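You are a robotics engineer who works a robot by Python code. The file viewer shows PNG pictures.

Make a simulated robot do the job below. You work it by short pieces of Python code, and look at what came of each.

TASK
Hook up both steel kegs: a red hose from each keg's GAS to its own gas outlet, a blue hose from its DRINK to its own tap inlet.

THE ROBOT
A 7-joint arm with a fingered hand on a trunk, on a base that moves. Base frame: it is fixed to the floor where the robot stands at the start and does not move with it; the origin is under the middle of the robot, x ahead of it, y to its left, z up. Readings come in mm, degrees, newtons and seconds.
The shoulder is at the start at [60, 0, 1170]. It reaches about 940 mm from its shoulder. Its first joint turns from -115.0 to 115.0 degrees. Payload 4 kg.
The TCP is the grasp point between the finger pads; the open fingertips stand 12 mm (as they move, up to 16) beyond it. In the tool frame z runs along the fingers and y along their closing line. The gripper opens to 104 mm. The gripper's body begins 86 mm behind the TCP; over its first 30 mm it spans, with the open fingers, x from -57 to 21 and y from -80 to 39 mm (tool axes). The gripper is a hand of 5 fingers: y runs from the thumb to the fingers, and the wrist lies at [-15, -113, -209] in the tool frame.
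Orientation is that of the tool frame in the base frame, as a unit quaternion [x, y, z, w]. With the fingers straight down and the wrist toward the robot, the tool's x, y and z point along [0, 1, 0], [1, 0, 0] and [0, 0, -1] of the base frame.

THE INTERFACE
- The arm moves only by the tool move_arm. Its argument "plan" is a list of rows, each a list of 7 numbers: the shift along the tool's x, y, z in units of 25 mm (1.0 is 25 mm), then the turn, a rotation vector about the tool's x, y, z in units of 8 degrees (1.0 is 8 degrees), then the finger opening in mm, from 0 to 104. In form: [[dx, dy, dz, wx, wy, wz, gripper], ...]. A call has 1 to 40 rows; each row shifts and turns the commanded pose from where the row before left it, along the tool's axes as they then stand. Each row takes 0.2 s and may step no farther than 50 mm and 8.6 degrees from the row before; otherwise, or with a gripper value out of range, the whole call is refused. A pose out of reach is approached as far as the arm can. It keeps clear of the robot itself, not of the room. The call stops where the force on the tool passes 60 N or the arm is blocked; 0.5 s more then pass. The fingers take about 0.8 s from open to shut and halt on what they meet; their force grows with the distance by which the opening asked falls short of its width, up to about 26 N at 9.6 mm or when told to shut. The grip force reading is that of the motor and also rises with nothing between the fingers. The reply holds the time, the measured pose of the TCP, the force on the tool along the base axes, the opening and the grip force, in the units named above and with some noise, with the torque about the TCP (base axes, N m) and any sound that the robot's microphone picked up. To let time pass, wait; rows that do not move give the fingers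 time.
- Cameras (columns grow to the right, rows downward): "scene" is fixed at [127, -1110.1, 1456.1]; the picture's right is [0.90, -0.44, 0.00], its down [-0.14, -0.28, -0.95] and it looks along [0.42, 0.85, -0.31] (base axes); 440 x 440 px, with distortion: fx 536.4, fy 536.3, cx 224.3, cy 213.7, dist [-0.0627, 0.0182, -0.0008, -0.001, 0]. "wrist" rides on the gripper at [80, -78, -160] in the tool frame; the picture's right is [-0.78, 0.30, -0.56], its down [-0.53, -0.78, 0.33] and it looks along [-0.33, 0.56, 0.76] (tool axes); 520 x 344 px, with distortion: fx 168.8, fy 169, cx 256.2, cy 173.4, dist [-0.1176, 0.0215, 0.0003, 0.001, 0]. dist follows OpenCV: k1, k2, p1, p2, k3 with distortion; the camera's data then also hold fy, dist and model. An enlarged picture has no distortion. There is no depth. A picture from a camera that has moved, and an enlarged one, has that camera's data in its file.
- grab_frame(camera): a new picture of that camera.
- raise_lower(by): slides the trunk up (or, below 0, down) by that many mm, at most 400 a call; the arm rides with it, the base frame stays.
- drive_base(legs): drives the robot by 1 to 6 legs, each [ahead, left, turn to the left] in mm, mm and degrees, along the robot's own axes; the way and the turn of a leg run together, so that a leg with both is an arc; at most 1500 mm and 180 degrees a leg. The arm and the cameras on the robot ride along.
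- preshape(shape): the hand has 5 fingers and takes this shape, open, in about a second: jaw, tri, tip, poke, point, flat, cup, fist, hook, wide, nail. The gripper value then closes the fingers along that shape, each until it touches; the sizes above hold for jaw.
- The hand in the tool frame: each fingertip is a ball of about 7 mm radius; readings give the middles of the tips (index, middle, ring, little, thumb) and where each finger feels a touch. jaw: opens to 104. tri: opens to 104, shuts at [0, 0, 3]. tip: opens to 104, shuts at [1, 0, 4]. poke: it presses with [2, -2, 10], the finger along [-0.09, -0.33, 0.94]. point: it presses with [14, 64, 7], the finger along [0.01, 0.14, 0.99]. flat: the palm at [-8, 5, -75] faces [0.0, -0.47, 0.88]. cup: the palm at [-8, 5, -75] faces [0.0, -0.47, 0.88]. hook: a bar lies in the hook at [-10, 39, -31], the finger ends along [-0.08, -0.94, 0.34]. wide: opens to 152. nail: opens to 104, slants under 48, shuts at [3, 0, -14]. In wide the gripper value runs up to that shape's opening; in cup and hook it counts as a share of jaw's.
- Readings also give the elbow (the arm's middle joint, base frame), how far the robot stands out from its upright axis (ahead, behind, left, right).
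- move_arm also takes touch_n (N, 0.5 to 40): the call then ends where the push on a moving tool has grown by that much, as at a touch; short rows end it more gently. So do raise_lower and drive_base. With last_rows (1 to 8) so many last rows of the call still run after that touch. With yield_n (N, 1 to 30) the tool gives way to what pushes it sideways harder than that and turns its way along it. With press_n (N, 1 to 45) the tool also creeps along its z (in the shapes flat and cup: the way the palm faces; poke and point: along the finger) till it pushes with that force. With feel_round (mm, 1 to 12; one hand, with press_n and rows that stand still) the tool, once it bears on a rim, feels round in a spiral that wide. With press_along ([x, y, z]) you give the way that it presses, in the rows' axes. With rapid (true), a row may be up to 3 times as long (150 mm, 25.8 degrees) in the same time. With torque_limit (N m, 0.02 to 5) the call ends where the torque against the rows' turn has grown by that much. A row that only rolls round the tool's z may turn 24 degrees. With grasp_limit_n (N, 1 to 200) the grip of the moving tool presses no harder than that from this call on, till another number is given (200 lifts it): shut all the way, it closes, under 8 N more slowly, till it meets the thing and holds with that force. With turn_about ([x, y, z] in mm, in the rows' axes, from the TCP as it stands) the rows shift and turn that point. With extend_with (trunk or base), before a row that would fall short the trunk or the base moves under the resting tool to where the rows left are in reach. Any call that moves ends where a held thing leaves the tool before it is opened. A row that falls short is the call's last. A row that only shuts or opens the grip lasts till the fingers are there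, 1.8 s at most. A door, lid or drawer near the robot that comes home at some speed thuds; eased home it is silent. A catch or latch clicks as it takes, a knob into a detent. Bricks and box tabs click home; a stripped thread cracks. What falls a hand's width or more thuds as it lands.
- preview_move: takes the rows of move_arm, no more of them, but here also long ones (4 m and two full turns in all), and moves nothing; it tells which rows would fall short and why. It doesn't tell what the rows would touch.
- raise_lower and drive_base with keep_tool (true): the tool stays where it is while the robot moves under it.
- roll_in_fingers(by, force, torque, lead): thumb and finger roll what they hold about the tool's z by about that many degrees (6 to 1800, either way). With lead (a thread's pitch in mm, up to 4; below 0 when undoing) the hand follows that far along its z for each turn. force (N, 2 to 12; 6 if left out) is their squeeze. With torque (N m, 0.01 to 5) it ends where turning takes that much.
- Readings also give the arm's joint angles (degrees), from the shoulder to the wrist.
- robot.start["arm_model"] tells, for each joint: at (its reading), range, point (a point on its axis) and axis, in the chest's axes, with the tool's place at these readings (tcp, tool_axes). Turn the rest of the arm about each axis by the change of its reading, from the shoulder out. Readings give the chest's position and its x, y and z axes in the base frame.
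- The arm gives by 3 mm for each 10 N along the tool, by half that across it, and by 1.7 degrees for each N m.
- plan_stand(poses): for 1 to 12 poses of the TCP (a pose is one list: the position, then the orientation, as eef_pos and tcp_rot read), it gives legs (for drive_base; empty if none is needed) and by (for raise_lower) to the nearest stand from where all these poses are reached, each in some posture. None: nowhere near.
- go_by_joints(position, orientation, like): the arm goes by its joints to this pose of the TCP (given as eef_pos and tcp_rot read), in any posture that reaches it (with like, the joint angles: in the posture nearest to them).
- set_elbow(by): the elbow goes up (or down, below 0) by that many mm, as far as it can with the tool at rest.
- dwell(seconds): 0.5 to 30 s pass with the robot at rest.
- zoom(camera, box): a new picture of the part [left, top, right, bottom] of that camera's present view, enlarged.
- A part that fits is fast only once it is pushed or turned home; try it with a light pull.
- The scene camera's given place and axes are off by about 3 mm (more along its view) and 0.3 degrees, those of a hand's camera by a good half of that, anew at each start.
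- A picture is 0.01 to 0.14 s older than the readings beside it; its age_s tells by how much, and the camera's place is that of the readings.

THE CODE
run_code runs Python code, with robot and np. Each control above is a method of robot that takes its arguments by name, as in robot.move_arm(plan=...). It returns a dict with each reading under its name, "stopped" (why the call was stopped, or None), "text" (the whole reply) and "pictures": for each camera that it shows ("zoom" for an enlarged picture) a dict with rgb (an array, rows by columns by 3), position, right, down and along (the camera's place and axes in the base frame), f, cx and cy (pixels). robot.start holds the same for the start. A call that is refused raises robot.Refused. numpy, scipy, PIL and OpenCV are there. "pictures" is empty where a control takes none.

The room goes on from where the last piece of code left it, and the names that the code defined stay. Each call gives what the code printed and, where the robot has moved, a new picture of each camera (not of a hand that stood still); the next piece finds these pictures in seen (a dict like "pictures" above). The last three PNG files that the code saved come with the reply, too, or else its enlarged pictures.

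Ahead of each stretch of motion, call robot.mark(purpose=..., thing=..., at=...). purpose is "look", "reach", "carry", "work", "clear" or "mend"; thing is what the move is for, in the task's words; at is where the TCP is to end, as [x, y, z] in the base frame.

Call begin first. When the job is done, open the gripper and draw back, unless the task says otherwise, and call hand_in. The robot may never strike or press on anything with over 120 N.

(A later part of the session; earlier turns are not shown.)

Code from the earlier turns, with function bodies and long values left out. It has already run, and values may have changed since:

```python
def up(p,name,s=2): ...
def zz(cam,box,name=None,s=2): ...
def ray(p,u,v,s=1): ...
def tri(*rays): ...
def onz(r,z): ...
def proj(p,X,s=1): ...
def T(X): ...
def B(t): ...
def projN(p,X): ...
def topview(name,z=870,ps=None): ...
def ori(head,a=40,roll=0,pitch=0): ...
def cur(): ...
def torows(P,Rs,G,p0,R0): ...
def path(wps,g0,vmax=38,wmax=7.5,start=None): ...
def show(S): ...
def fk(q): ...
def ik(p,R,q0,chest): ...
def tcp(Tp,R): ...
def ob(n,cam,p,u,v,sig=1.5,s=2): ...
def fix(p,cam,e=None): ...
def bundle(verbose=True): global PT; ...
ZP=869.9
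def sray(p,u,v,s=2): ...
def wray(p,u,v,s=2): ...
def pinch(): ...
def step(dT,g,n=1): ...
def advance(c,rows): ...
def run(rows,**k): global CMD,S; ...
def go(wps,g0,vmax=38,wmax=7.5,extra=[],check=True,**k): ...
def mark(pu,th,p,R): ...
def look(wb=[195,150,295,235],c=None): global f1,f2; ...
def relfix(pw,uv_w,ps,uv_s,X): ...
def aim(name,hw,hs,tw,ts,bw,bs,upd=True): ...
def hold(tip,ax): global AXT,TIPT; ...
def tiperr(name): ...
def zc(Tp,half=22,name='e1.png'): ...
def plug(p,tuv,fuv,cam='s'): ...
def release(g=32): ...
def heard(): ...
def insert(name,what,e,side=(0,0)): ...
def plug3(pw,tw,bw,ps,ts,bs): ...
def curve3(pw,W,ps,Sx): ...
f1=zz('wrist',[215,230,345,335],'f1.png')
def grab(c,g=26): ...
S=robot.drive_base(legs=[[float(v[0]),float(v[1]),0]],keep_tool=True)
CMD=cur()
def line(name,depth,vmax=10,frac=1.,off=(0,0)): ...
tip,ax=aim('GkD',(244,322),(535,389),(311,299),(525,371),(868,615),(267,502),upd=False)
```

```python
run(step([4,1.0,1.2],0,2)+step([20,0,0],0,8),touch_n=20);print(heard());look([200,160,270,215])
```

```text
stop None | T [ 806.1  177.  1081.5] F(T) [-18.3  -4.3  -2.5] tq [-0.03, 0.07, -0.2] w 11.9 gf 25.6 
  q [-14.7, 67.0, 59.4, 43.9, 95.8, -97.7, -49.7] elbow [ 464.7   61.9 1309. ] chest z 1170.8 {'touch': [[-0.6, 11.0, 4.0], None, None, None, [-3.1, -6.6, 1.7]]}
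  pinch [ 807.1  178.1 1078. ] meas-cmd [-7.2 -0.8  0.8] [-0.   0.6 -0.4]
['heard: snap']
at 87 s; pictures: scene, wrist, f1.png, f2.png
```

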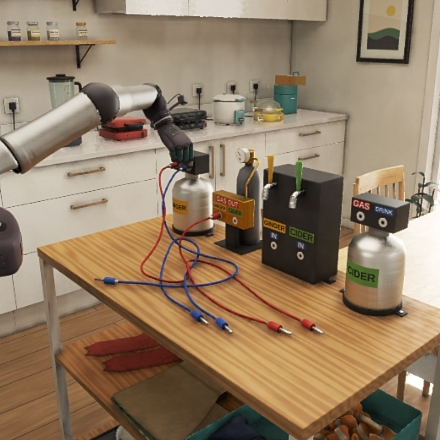

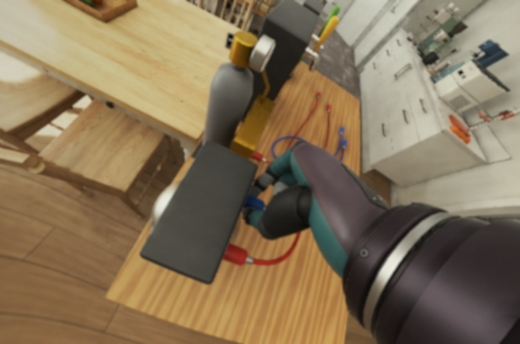

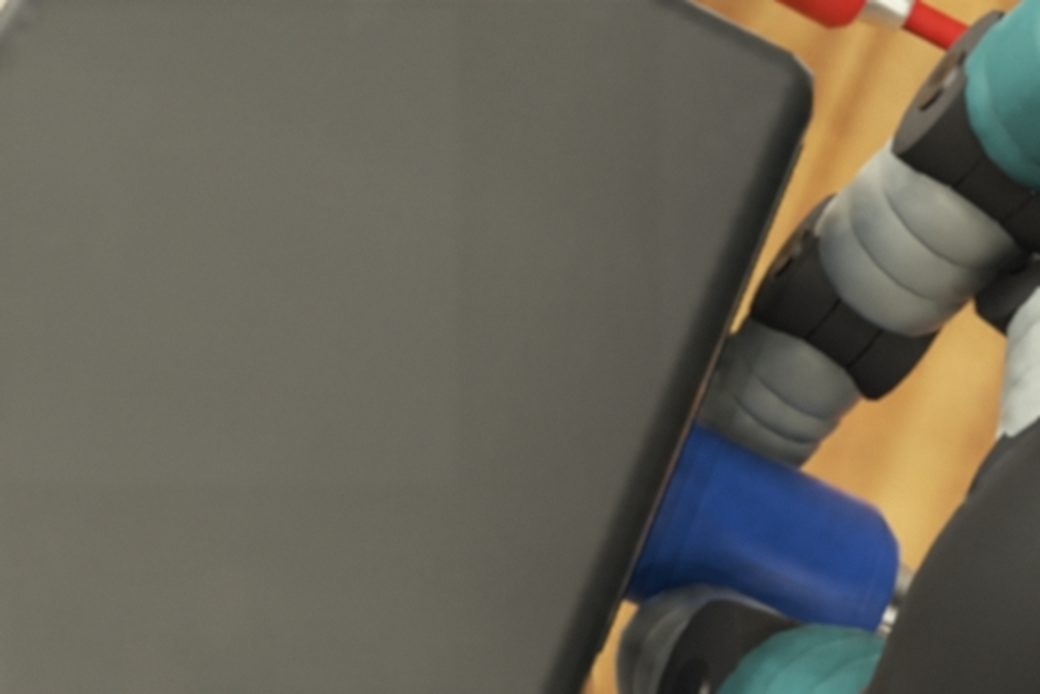

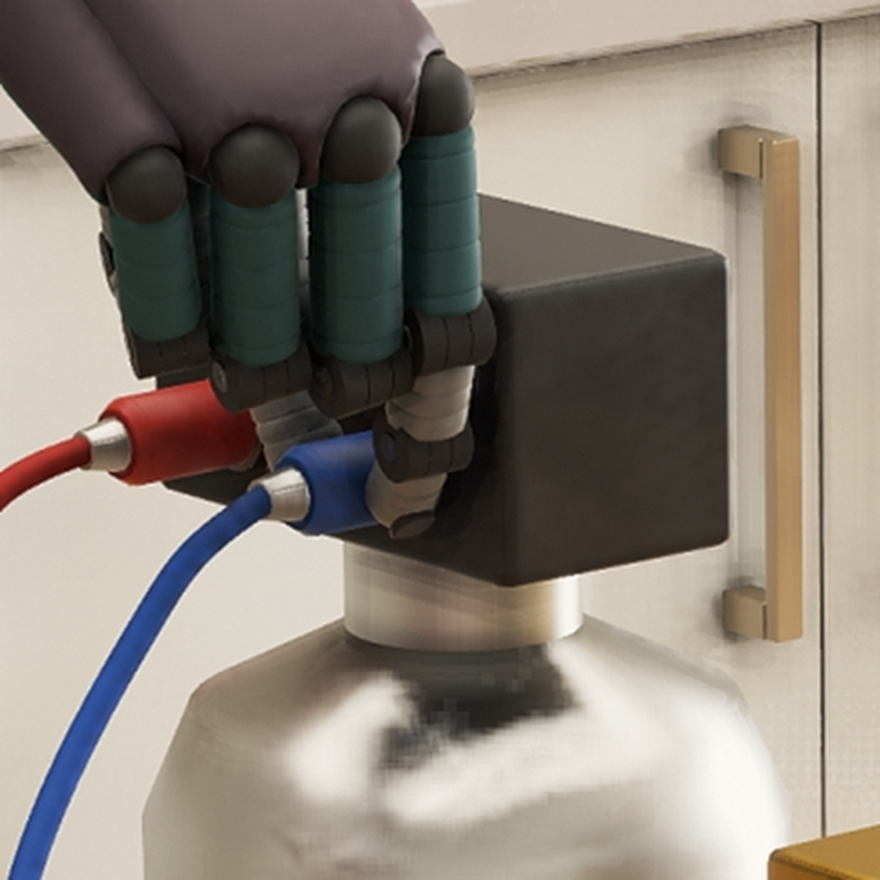

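```python
mark('work','light pull on the blue hose plug',T(PT['GkD'])-[16,0,0],CMD[1])
run(step([-12.5,0,0],0,3)+[[0,0,0,0,0,0,0]]*2);print(heard())
e1=zc([440,25,870],26)
g1=zz('scene',[85,200,255,345],'g1.png');topview('top.png')
```

```text
stop None | T [ 803.9  176.6 1079.5] F(T) [ 6.4 -1.5 -1.8] tq [0.0, 0.0, 0.04] w 11.8 gf 26.1 
  q [-12.9, 65.5, 59.9, 48.2, 96.0, -96.8, -47.4] elbow [ 462.9   49.3 1316.1] chest z 1169.4 {'touch': [[0.9, 11.0, 4.0], None, None, None, [0.4, -7.7, 2.2]]}
  pinch [ 804.9  177.6 1076. ] meas-cmd [ 3.1 -1.1 -1.1] [ 0.1 -0.1 -0. ]
[]
at 88 s; pictures: scene, wrist, e1.png, g1.png, top.png
```

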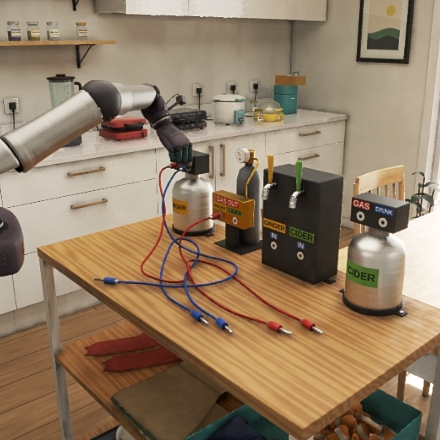

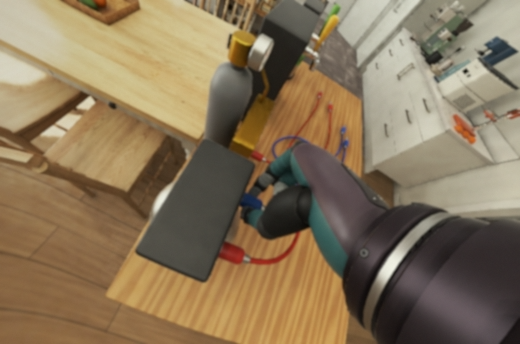

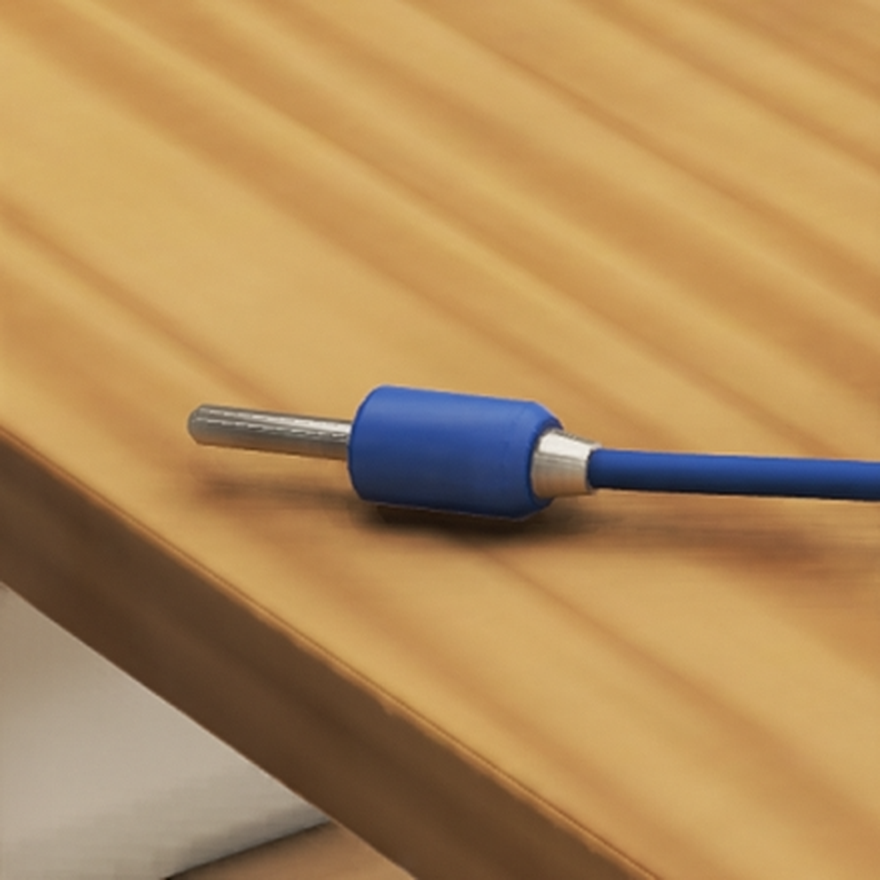

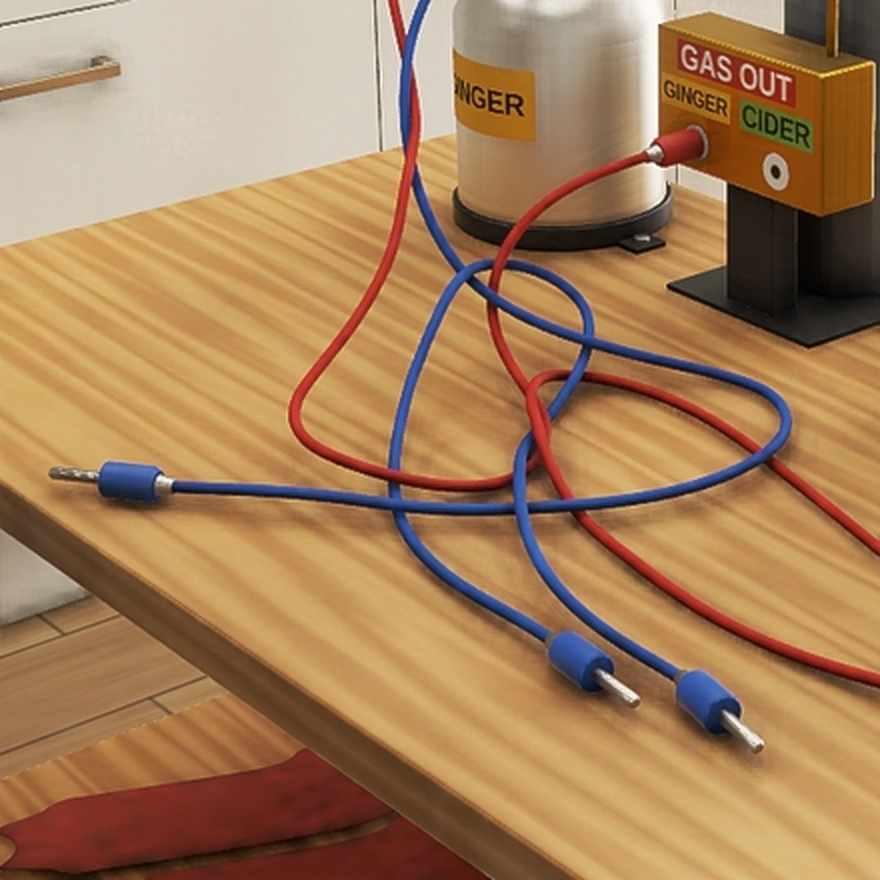

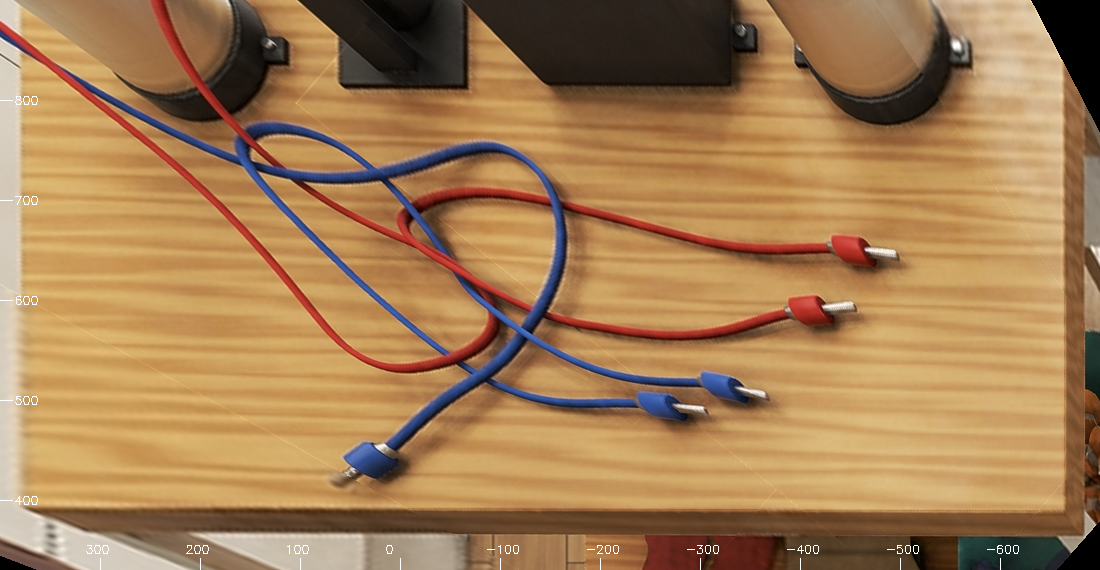

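```python
c,hd=plug(e1,(207,425),(594,468));R=ori(hd,39)
fwd=lambda h: np.array([np.cos(np.radians(h)),np.sin(np.radians(h)),0])
c=c-2*fwd(hd)
p,Rr=release()
mark('reach','blue hose, second plug',c,R)
go([(p+[-18,0,36],Rr,32),([660,130,1105],ori(35,28),34),([480,35,975],ori(hd-18,38),34),(c+[0,0,35],R,34),(c+[0,0,4],R,32)],32,vmax=36)
look();e2=zz('scene',[155,140,228,213],'e2.png')
```

```text
len 63.7 head 124.8 [438.5  20.  869.9]
stop None | T [ 803.2  177.1 1079.8] F(T) [0.1 0.2 0. ] tq [0.0, 0.01, 0.04] w 33.0 gf 0.1 
  q [-13.0, 65.6, 59.9, 48.0, 96.0, -96.8, -47.6] elbow [ 459.4   54.  1312.7] chest z 1169.4 {}
  pinch [ 804.2  178.1 1076.3] meas-cmd [ 2.4 -0.6 -0.8] [0.2 0.  0. ]
stop None | T [442.6  14.7 876.6] F(T) [ 0.1 -0.   0. ] tq [-0.01, 0.0, 0.02] w 29.3 gf 0.1 
  q [59.0, 67.0, 40.4, 111.5, 10.8, 38.8, -76.5] elbow [ 229.4 -245.9 1306.5] chest z 1170.7 {}
  pinch [440.6  16.3 873.8] meas-cmd [ 0.9 -2.  -0. ] [ 0.3 -0.3 -0. ]
at 96 s; pictures: scene, wrist, f1.png, f2.png, e2.png
```

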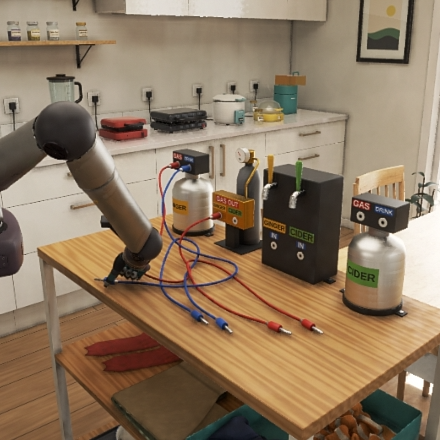

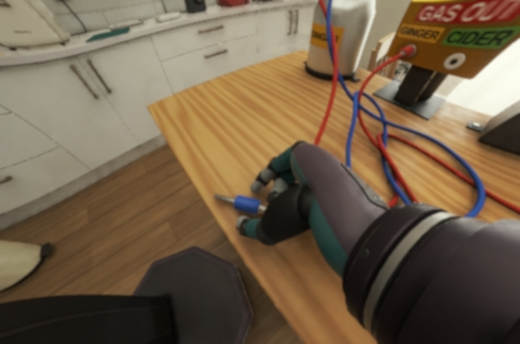

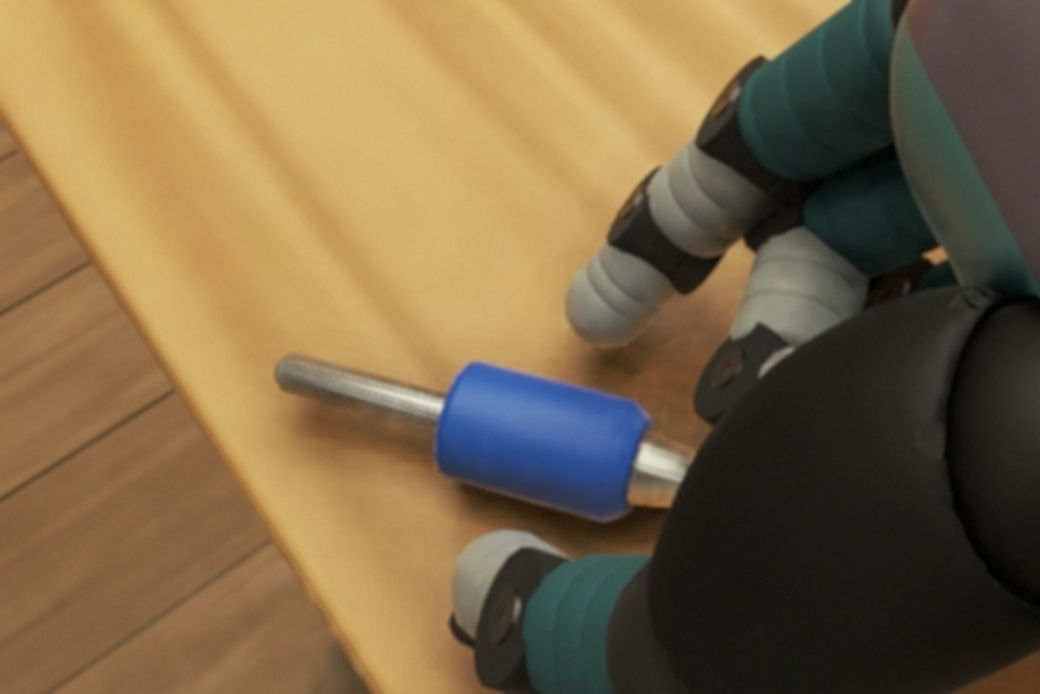

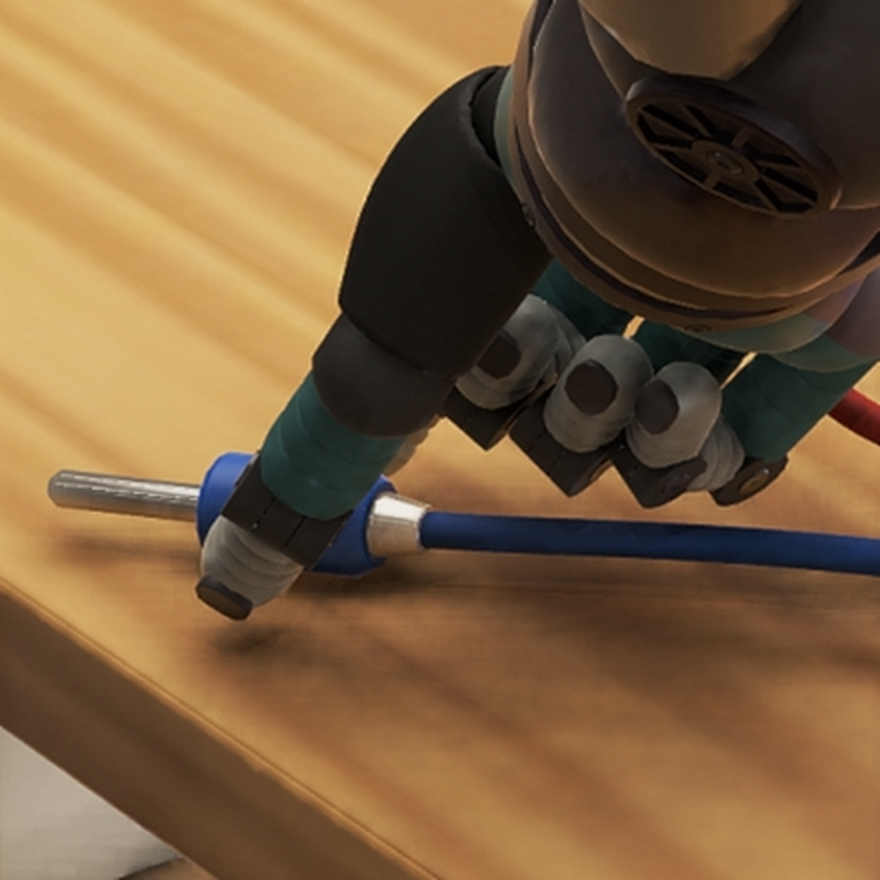

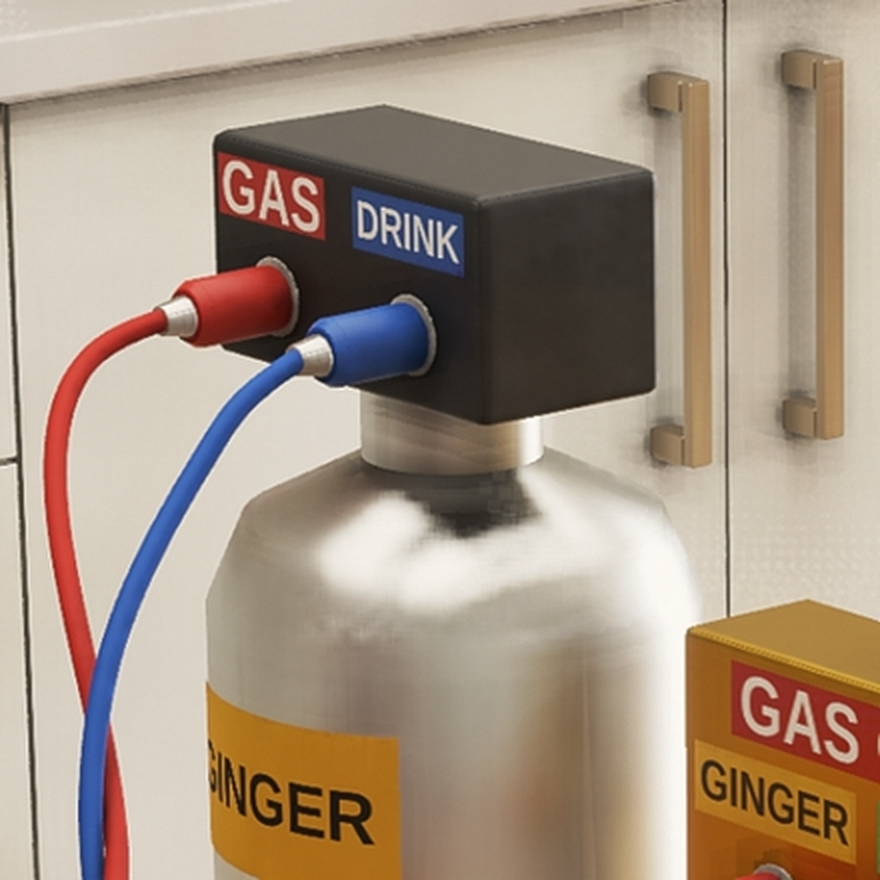

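```python
tp=T(onz(wray(f1,293,373),ZP));cc=T(onz(wray(f1,541,441),ZP));print(tp,cc,np.degrees(np.arctan2(*(tp-cc)[1::-1])),c)
if grab((cc-2*fwd(hd)+c)/2):
    sock=T(PT['inG']);Rk=ori(0,39,0,-2)
    mark('carry','blue hose plug to the GINGER tap inlet',sock-[59,0,0],Rk)
    go([(c+[6,-3,35],ori(hd-6,39),0),([520,-25,985],ori(75,39),0),([640,-135,980],ori(14,39),0),(sock+[-95,0,8],ori(0,39,0,-2),0),(sock-[59,0,0],Rk,0)],0,vmax=26,wmax=6.5)
g1=zz('scene',[130,200,310,360],'g1.png');look()
```

```text
[414.1  55.3 869.9] [437.2  21.1 869.9] 123.98424944140075 [439.7  18.3 869.9]
stop None | T [440.   20.2 871.3] F(T) [ 1.2  0.1 -0.2] tq [0.0, 0.02, 0.04] w 11.8 gf 11.5 
  q [58.9, 67.5, 40.3, 111.9, 10.7, 37.9, -76.8] elbow [ 234.7 -247.8 1302. ] chest z 1170.7 {'touch': [[0.8, 8.3, 4.0], None, None, None, [-0.6, -8.6, 3.6]]}
  pinch [438.   21.9 868.6] meas-cmd [-0.   0.9 -1.6] [ 0.4 -0.3 -0.2]
[1.2, 13.6, 4.1] [0.9, -14.2, 3.2]
at 99 s; pictures: scene, wrist, g1.png, f1.png, f2.png
```

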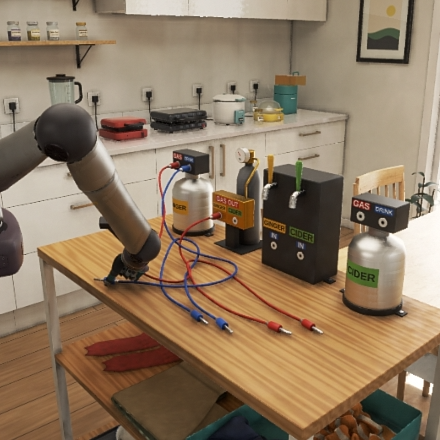

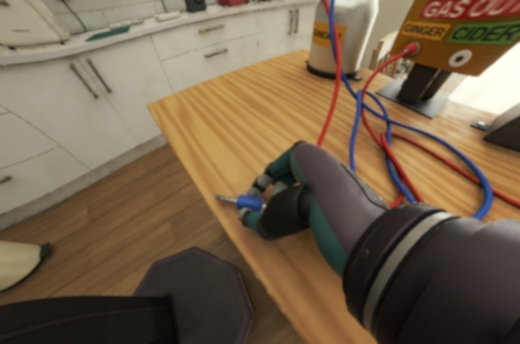

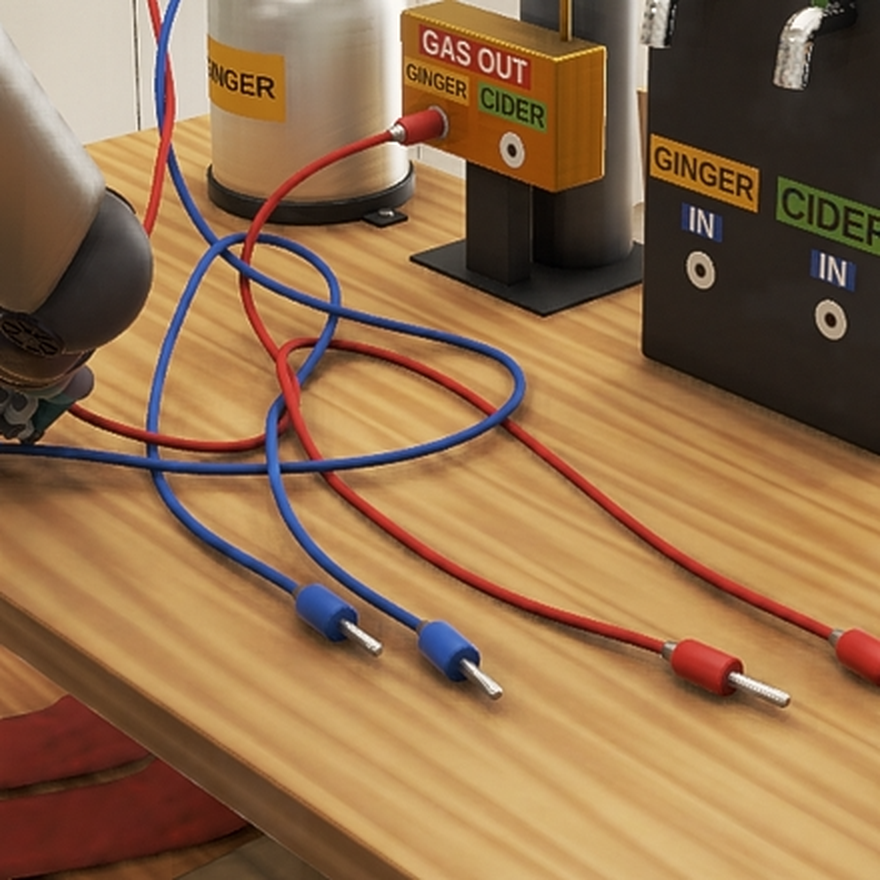

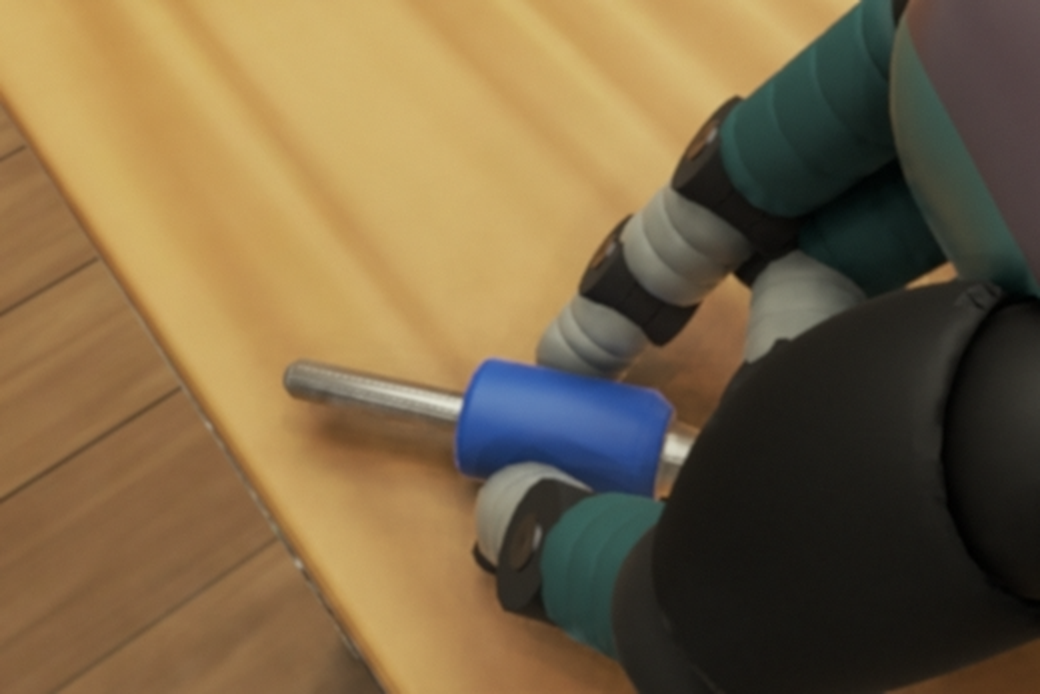

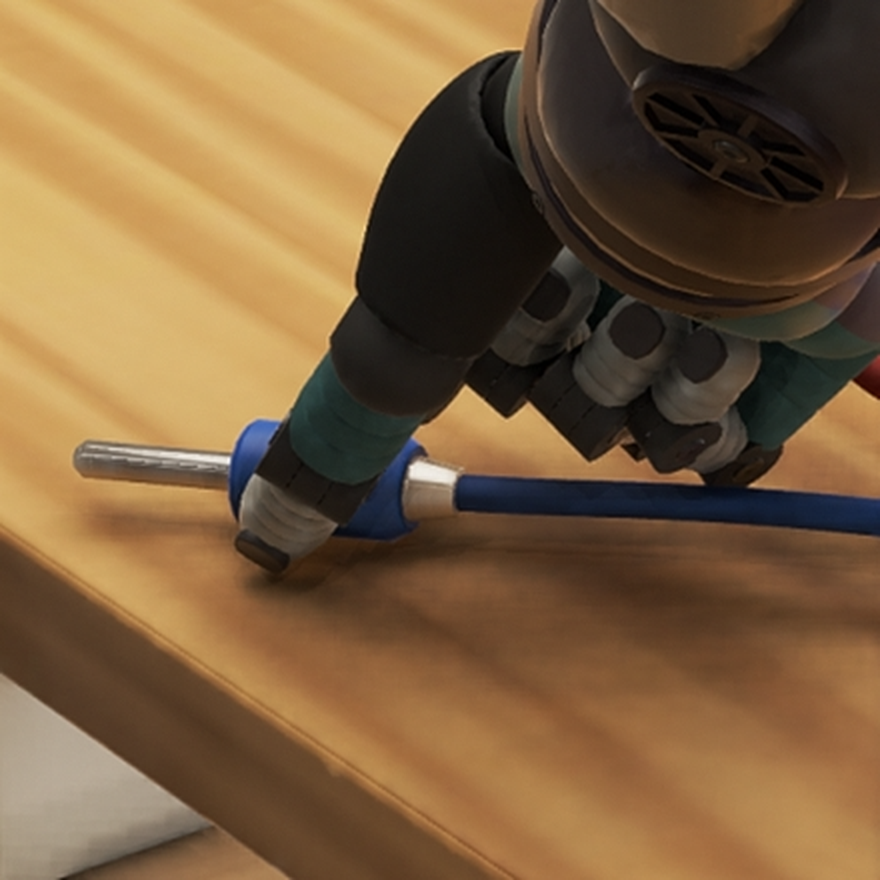

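```python
run([[0,0,0,0,0,0,0]])
if S['gripper_force']>20:
    sock=T(PT['inG']);Rk=ori(0,39,0,-2)
    mark('carry','blue hose plug to the GINGER tap inlet',sock-[58,0,0],Rk)
    go([(c+[6,-3,35],ori(hd-6,39),0),([520,-25,985],ori(75,39),0),([640,-135,980],ori(14,39),0),(sock+[-95,0,8],ori(0,39,0,-2),0),(sock-[58,0,0],Rk,0)],0,vmax=26,wmax=6.5)
g1=zz('scene',[130,200,310,360],'g1.png');look()
```

```text
stop None | T [440.   20.2 871.3] F(T) [-1.   0.4  0.2] tq [-0.01, 0.0, -0.01] w 11.8 gf 11.5 
  q [58.9, 67.5, 40.3, 111.9, 10.7, 37.9, -76.8] elbow [ 234.7 -247.8 1302. ] chest z 1170.7 {'touch': [[1.5, 8.9, 3.2], None, None, None, [0.4, -9.1, 3.1]]}
  pinch [438.   21.9 868.6] meas-cmd [-0.   0.9 -1.6] [ 0.4 -0.3 -0.2]
at 99 s; pictures: scene, wrist, g1.png, f1.png, f2.png
```

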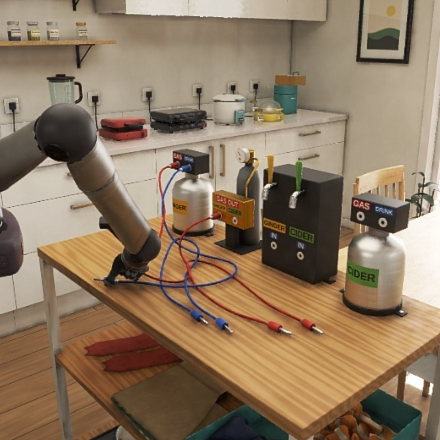

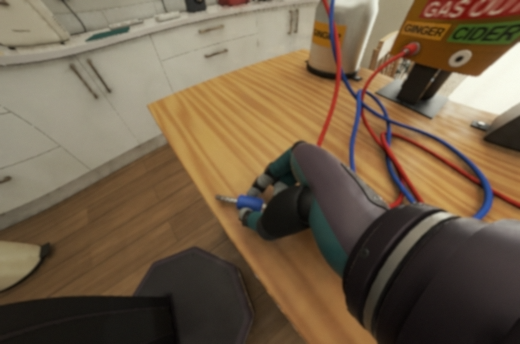

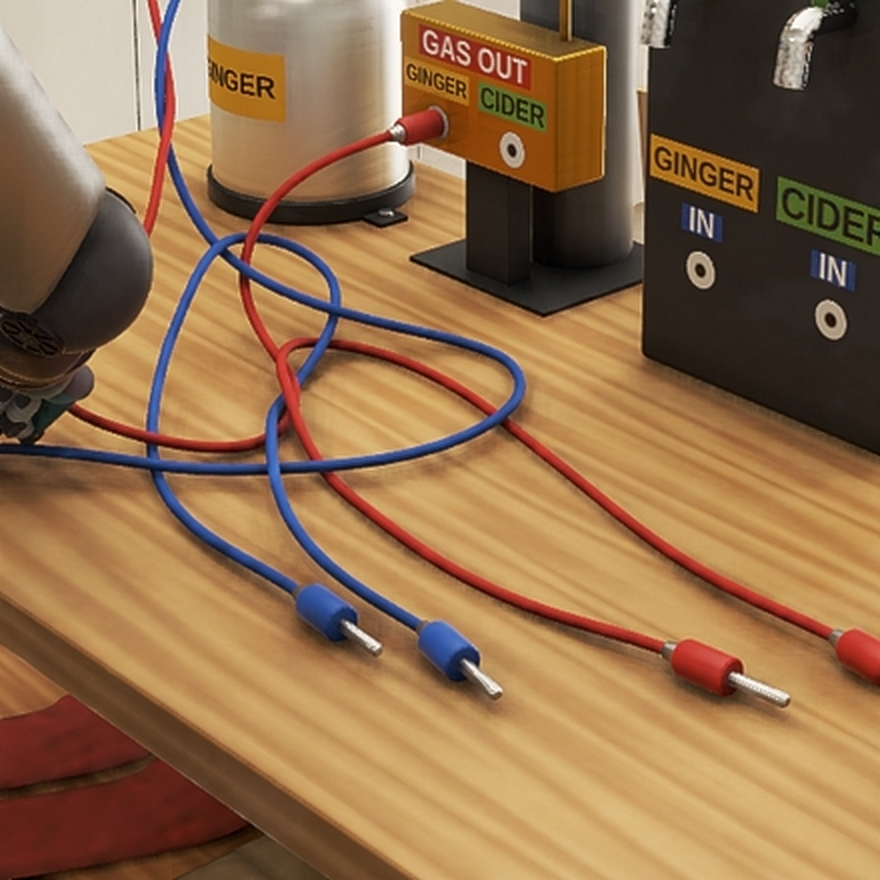

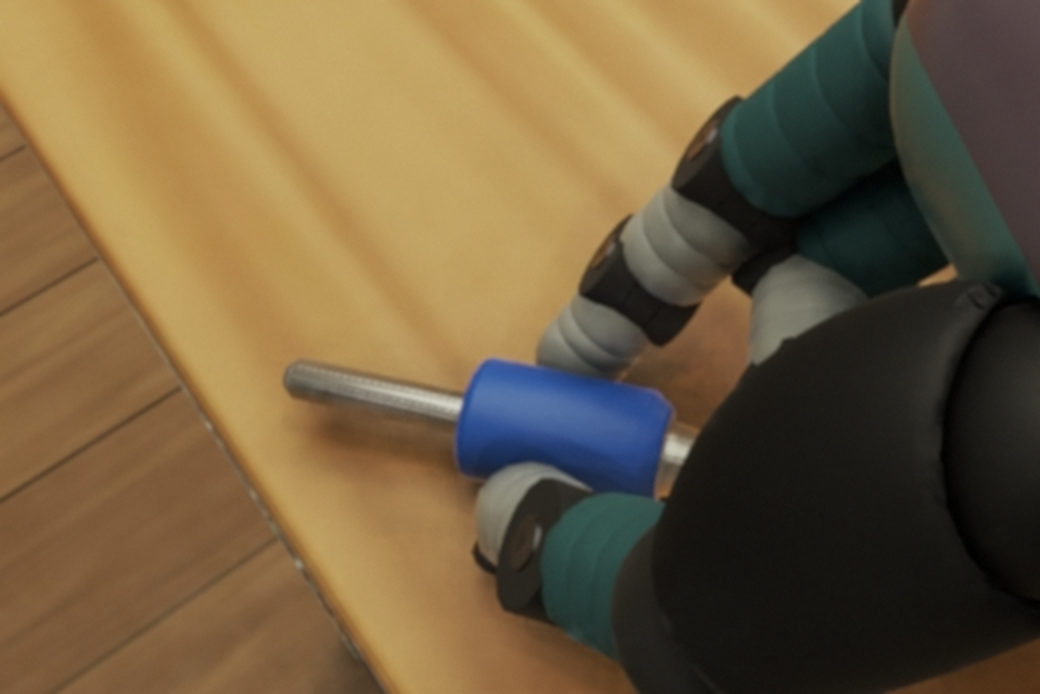

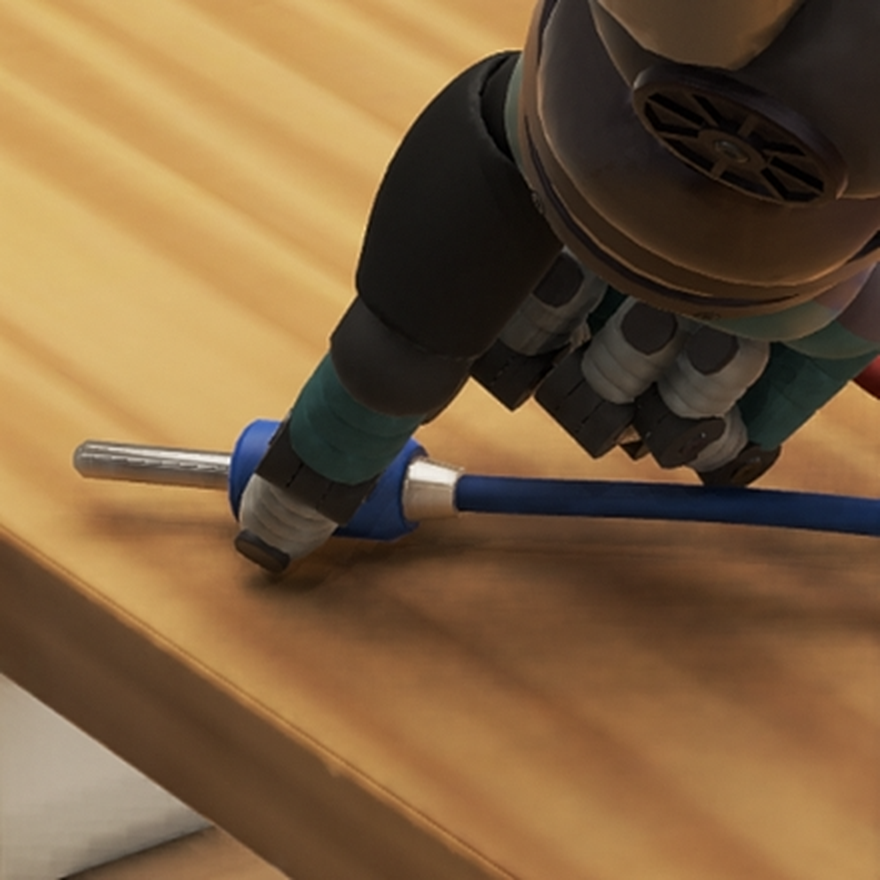

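```python
mark('mend','blue hose plug, weak grip',c,R)
run(step([0.6,-1.0,1.0],21)+[[0,0,0,0,0,0,21]]+[[0,0,0,0,0,0,0]]*2)
print(S['fingertips'])
if S['gripper_force']>20 and 9<S['gripper_width']<16:
    sock=T(PT['inG']);Rk=ori(0,39,0,-2)
    mark('carry','blue hose plug to the GINGER tap inlet',sock-[58,0,0],Rk)
    go([(c+[6,-3,35],ori(hd-6,39),0),([520,-25,985],ori(75,39),0),([640,-135,980],ori(14,39),0),(sock+[-95,0,8],ori(0,39,0,-2),0),(sock-[58,0,0],Rk,0)],0,vmax=26,wmax=6.5)
g1=zz('scene',[130,200,310,360],'g1.png');look()
```

```text
stop None | T [441.6  18.3 873. ] F(T) [-1.1  0.5  0.5] tq [0.01, 0.02, 0.02] w 11.7 gf 11.7 
  q [58.9, 67.3, 40.4, 111.9, 10.7, 38.1, -76.7] elbow [ 231.8 -247.1 1302.4] chest z 1170.7 {'touch': [[0.9, 8.2, 3.7], None, None, None, [0.1, -9.1, 3.3]]}
  pinch [439.6  20.  870.3] meas-cmd [ 0.9  0.1 -0.9] [ 0.4 -0.3 -0.2]
[[2.4, 13.1, 3.8], [-7.9, -3.7, -56.9], [-24.7, -5.9, -64.7], [-35.7, -7.0, -69.3], [-0.4, -14.6, 2.8]]
at 101 s; pictures: scene, wrist, g1.png, f1.png, f2.png
```

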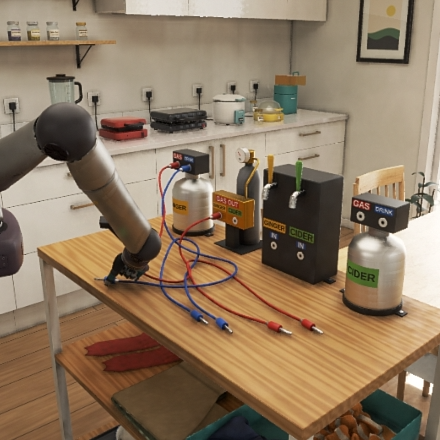

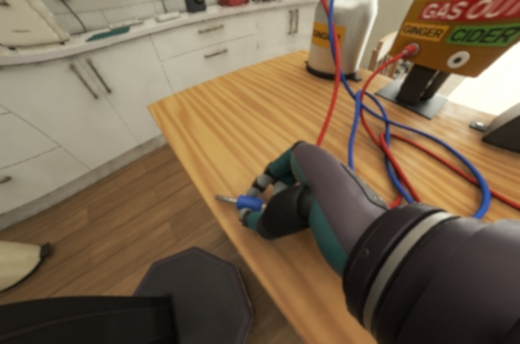

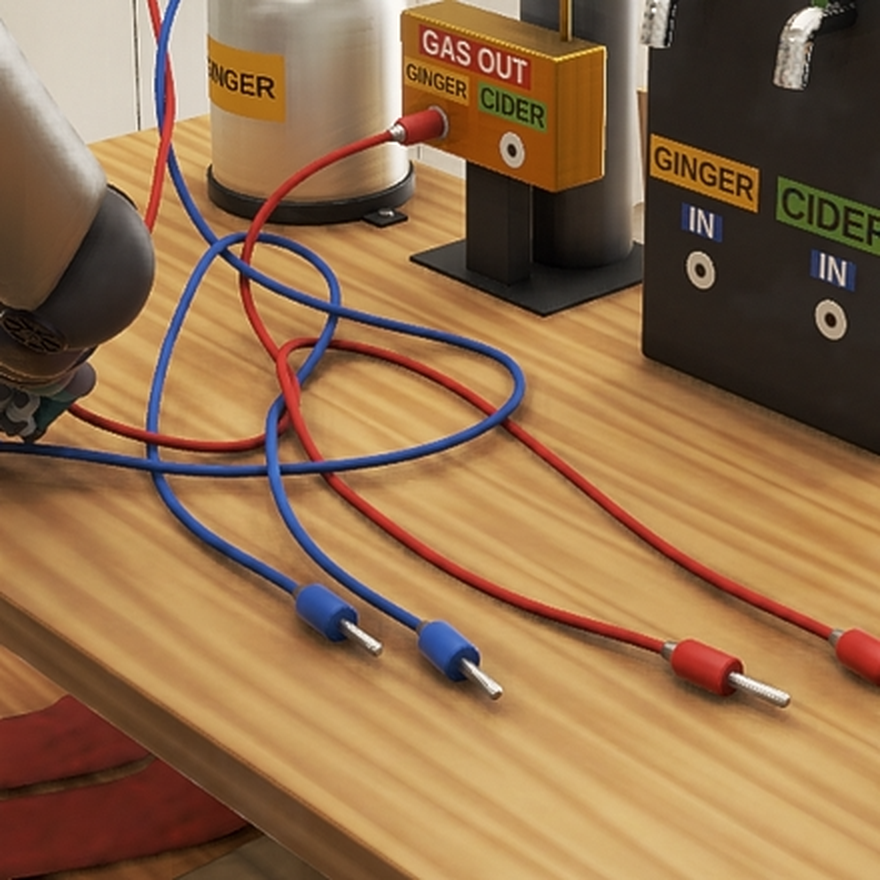

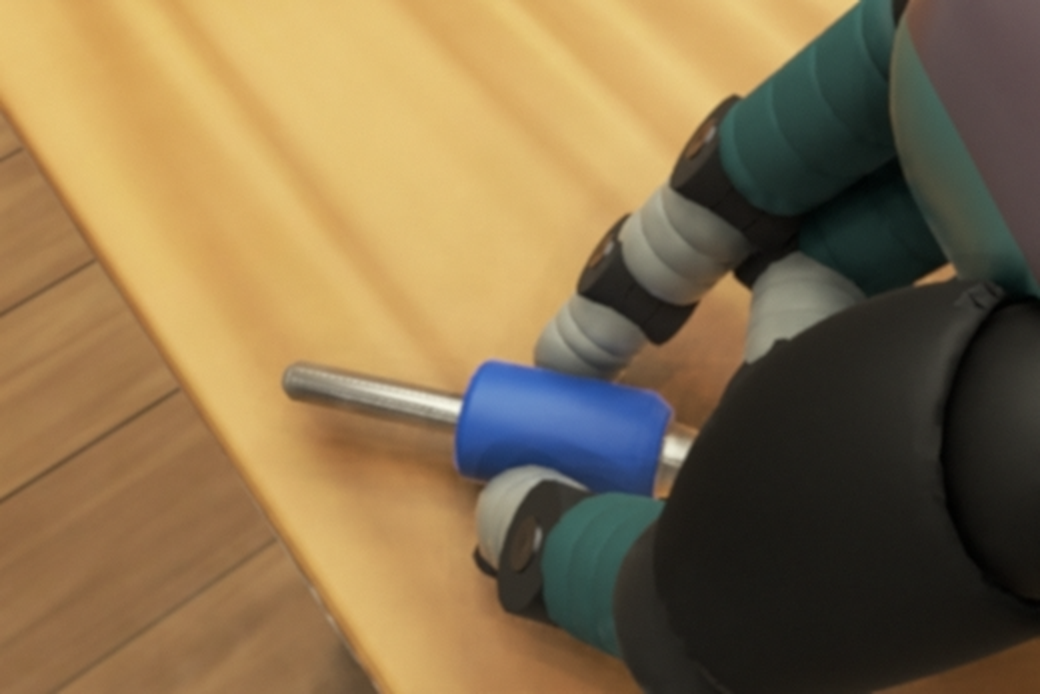

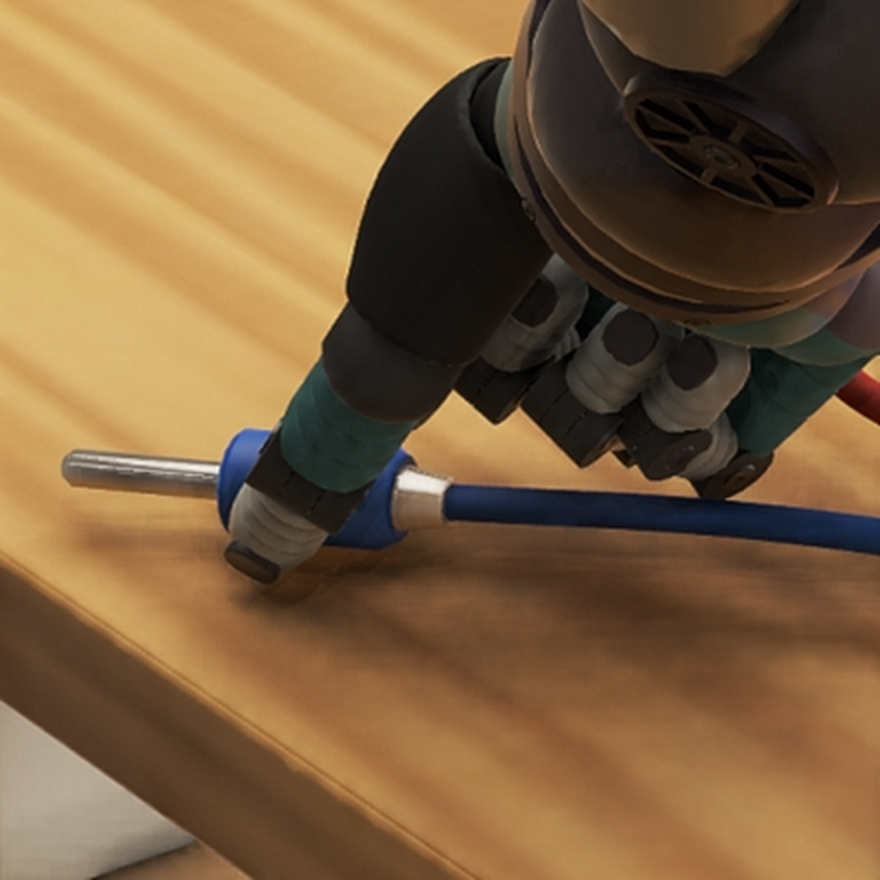

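```python
run([[0,0,0,0,0,0,30]]+step(-2*fwd(hd)+[0,0,-0.5],30)+[[0,0,0,0,0,0,30]]+[[0,0,0,0,0,0,15]]+[[0,0,0,0,0,0,0]]*2,grasp_limit_n=200)
print(S['fingertips'],S['text'][-300:])
if S['gripper_force']>20 and 9<S['gripper_width']<16:
    sock=T(PT['inG']);Rk=ori(0,39,0,-2)
    mark('carry','blue hose plug to the GINGER tap inlet',sock-[59,0,0],Rk)
    go([(c+[6,-3,35],ori(hd-6,39),0),([520,-25,985],ori(75,39),0),([640,-135,980],ori(14,39),0),(sock+[-95,0,8],ori(0,39,0,-2),0),(sock-[59,0,0],Rk,0)],0,vmax=26,wmax=6.5)
g1=zz('scene',[130,200,310,360],'g1.png');look()
```

```text
stop None | T [441.9  16.7 872.8] F(T) [-0.4  0.3  1.3] tq [-0.01, -0.04, 0.0] w 11.6 gf 26.2 
  q [58.8, 67.5, 40.3, 111.4, 10.6, 38.4, -76.7] elbow [ 232.6 -246.6 1303.6] chest z 1170.8 {'touch': [[-0.4, 8.0, 4.3], None, None, None, [-0.3, -9.7, 3.4]]}
  pinch [439.9  18.4 870.1] meas-cmd [ 0.1  0.1 -0.6] [ 0.4 -0.3 -0.2]
[[0.7, 11.8, 3.8], [-8.7, -3.3, -55.6], [-24.7, -5.9, -64.7], [-35.7, -7.0, -69.3], [0.8, -14.1, 2.3]] allow a turn about the tool's z of: [270.0, -160.0]
trunk travel left (down, up): [-750.0, 240.0]
robot x, y, heading: [60.8, 99.3, -0.1]
stands out: [457.0, 276.0, 276.0, 359.0]
chest position: [63.4, 97.4, 1170.8]
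chest axes: [[1.0, 0.0007, -0.0011], [-0.0007, 1.0, 0.0004], [0.0011, -0.0004, 1.0]]
stop None | T [ 758.5 -188.1  933.3] F(T) [-0.9  0.4 -1.6] tq [-0.06, 0.0, 0.02] w 11.5 gf 26.4 
  q [43.5, 84.8, 71.9, 88.8, 42.4, -70.9, -30.3] elbow [ 325.6 -234.6 1199.7] chest z 1166.2 {'touch': [[0.5, 8.3, 3.9], None, None, None, [0.1, -9.5, 2.6]]}
  pinch [ 760.9 -187.4  930.5] meas-cmd [1.3 0.9 0.3] [ 0.2 -0.2 -0. ]
at 110 s; pictures: scene, wrist, g1.png, f1.png, f2.png
```

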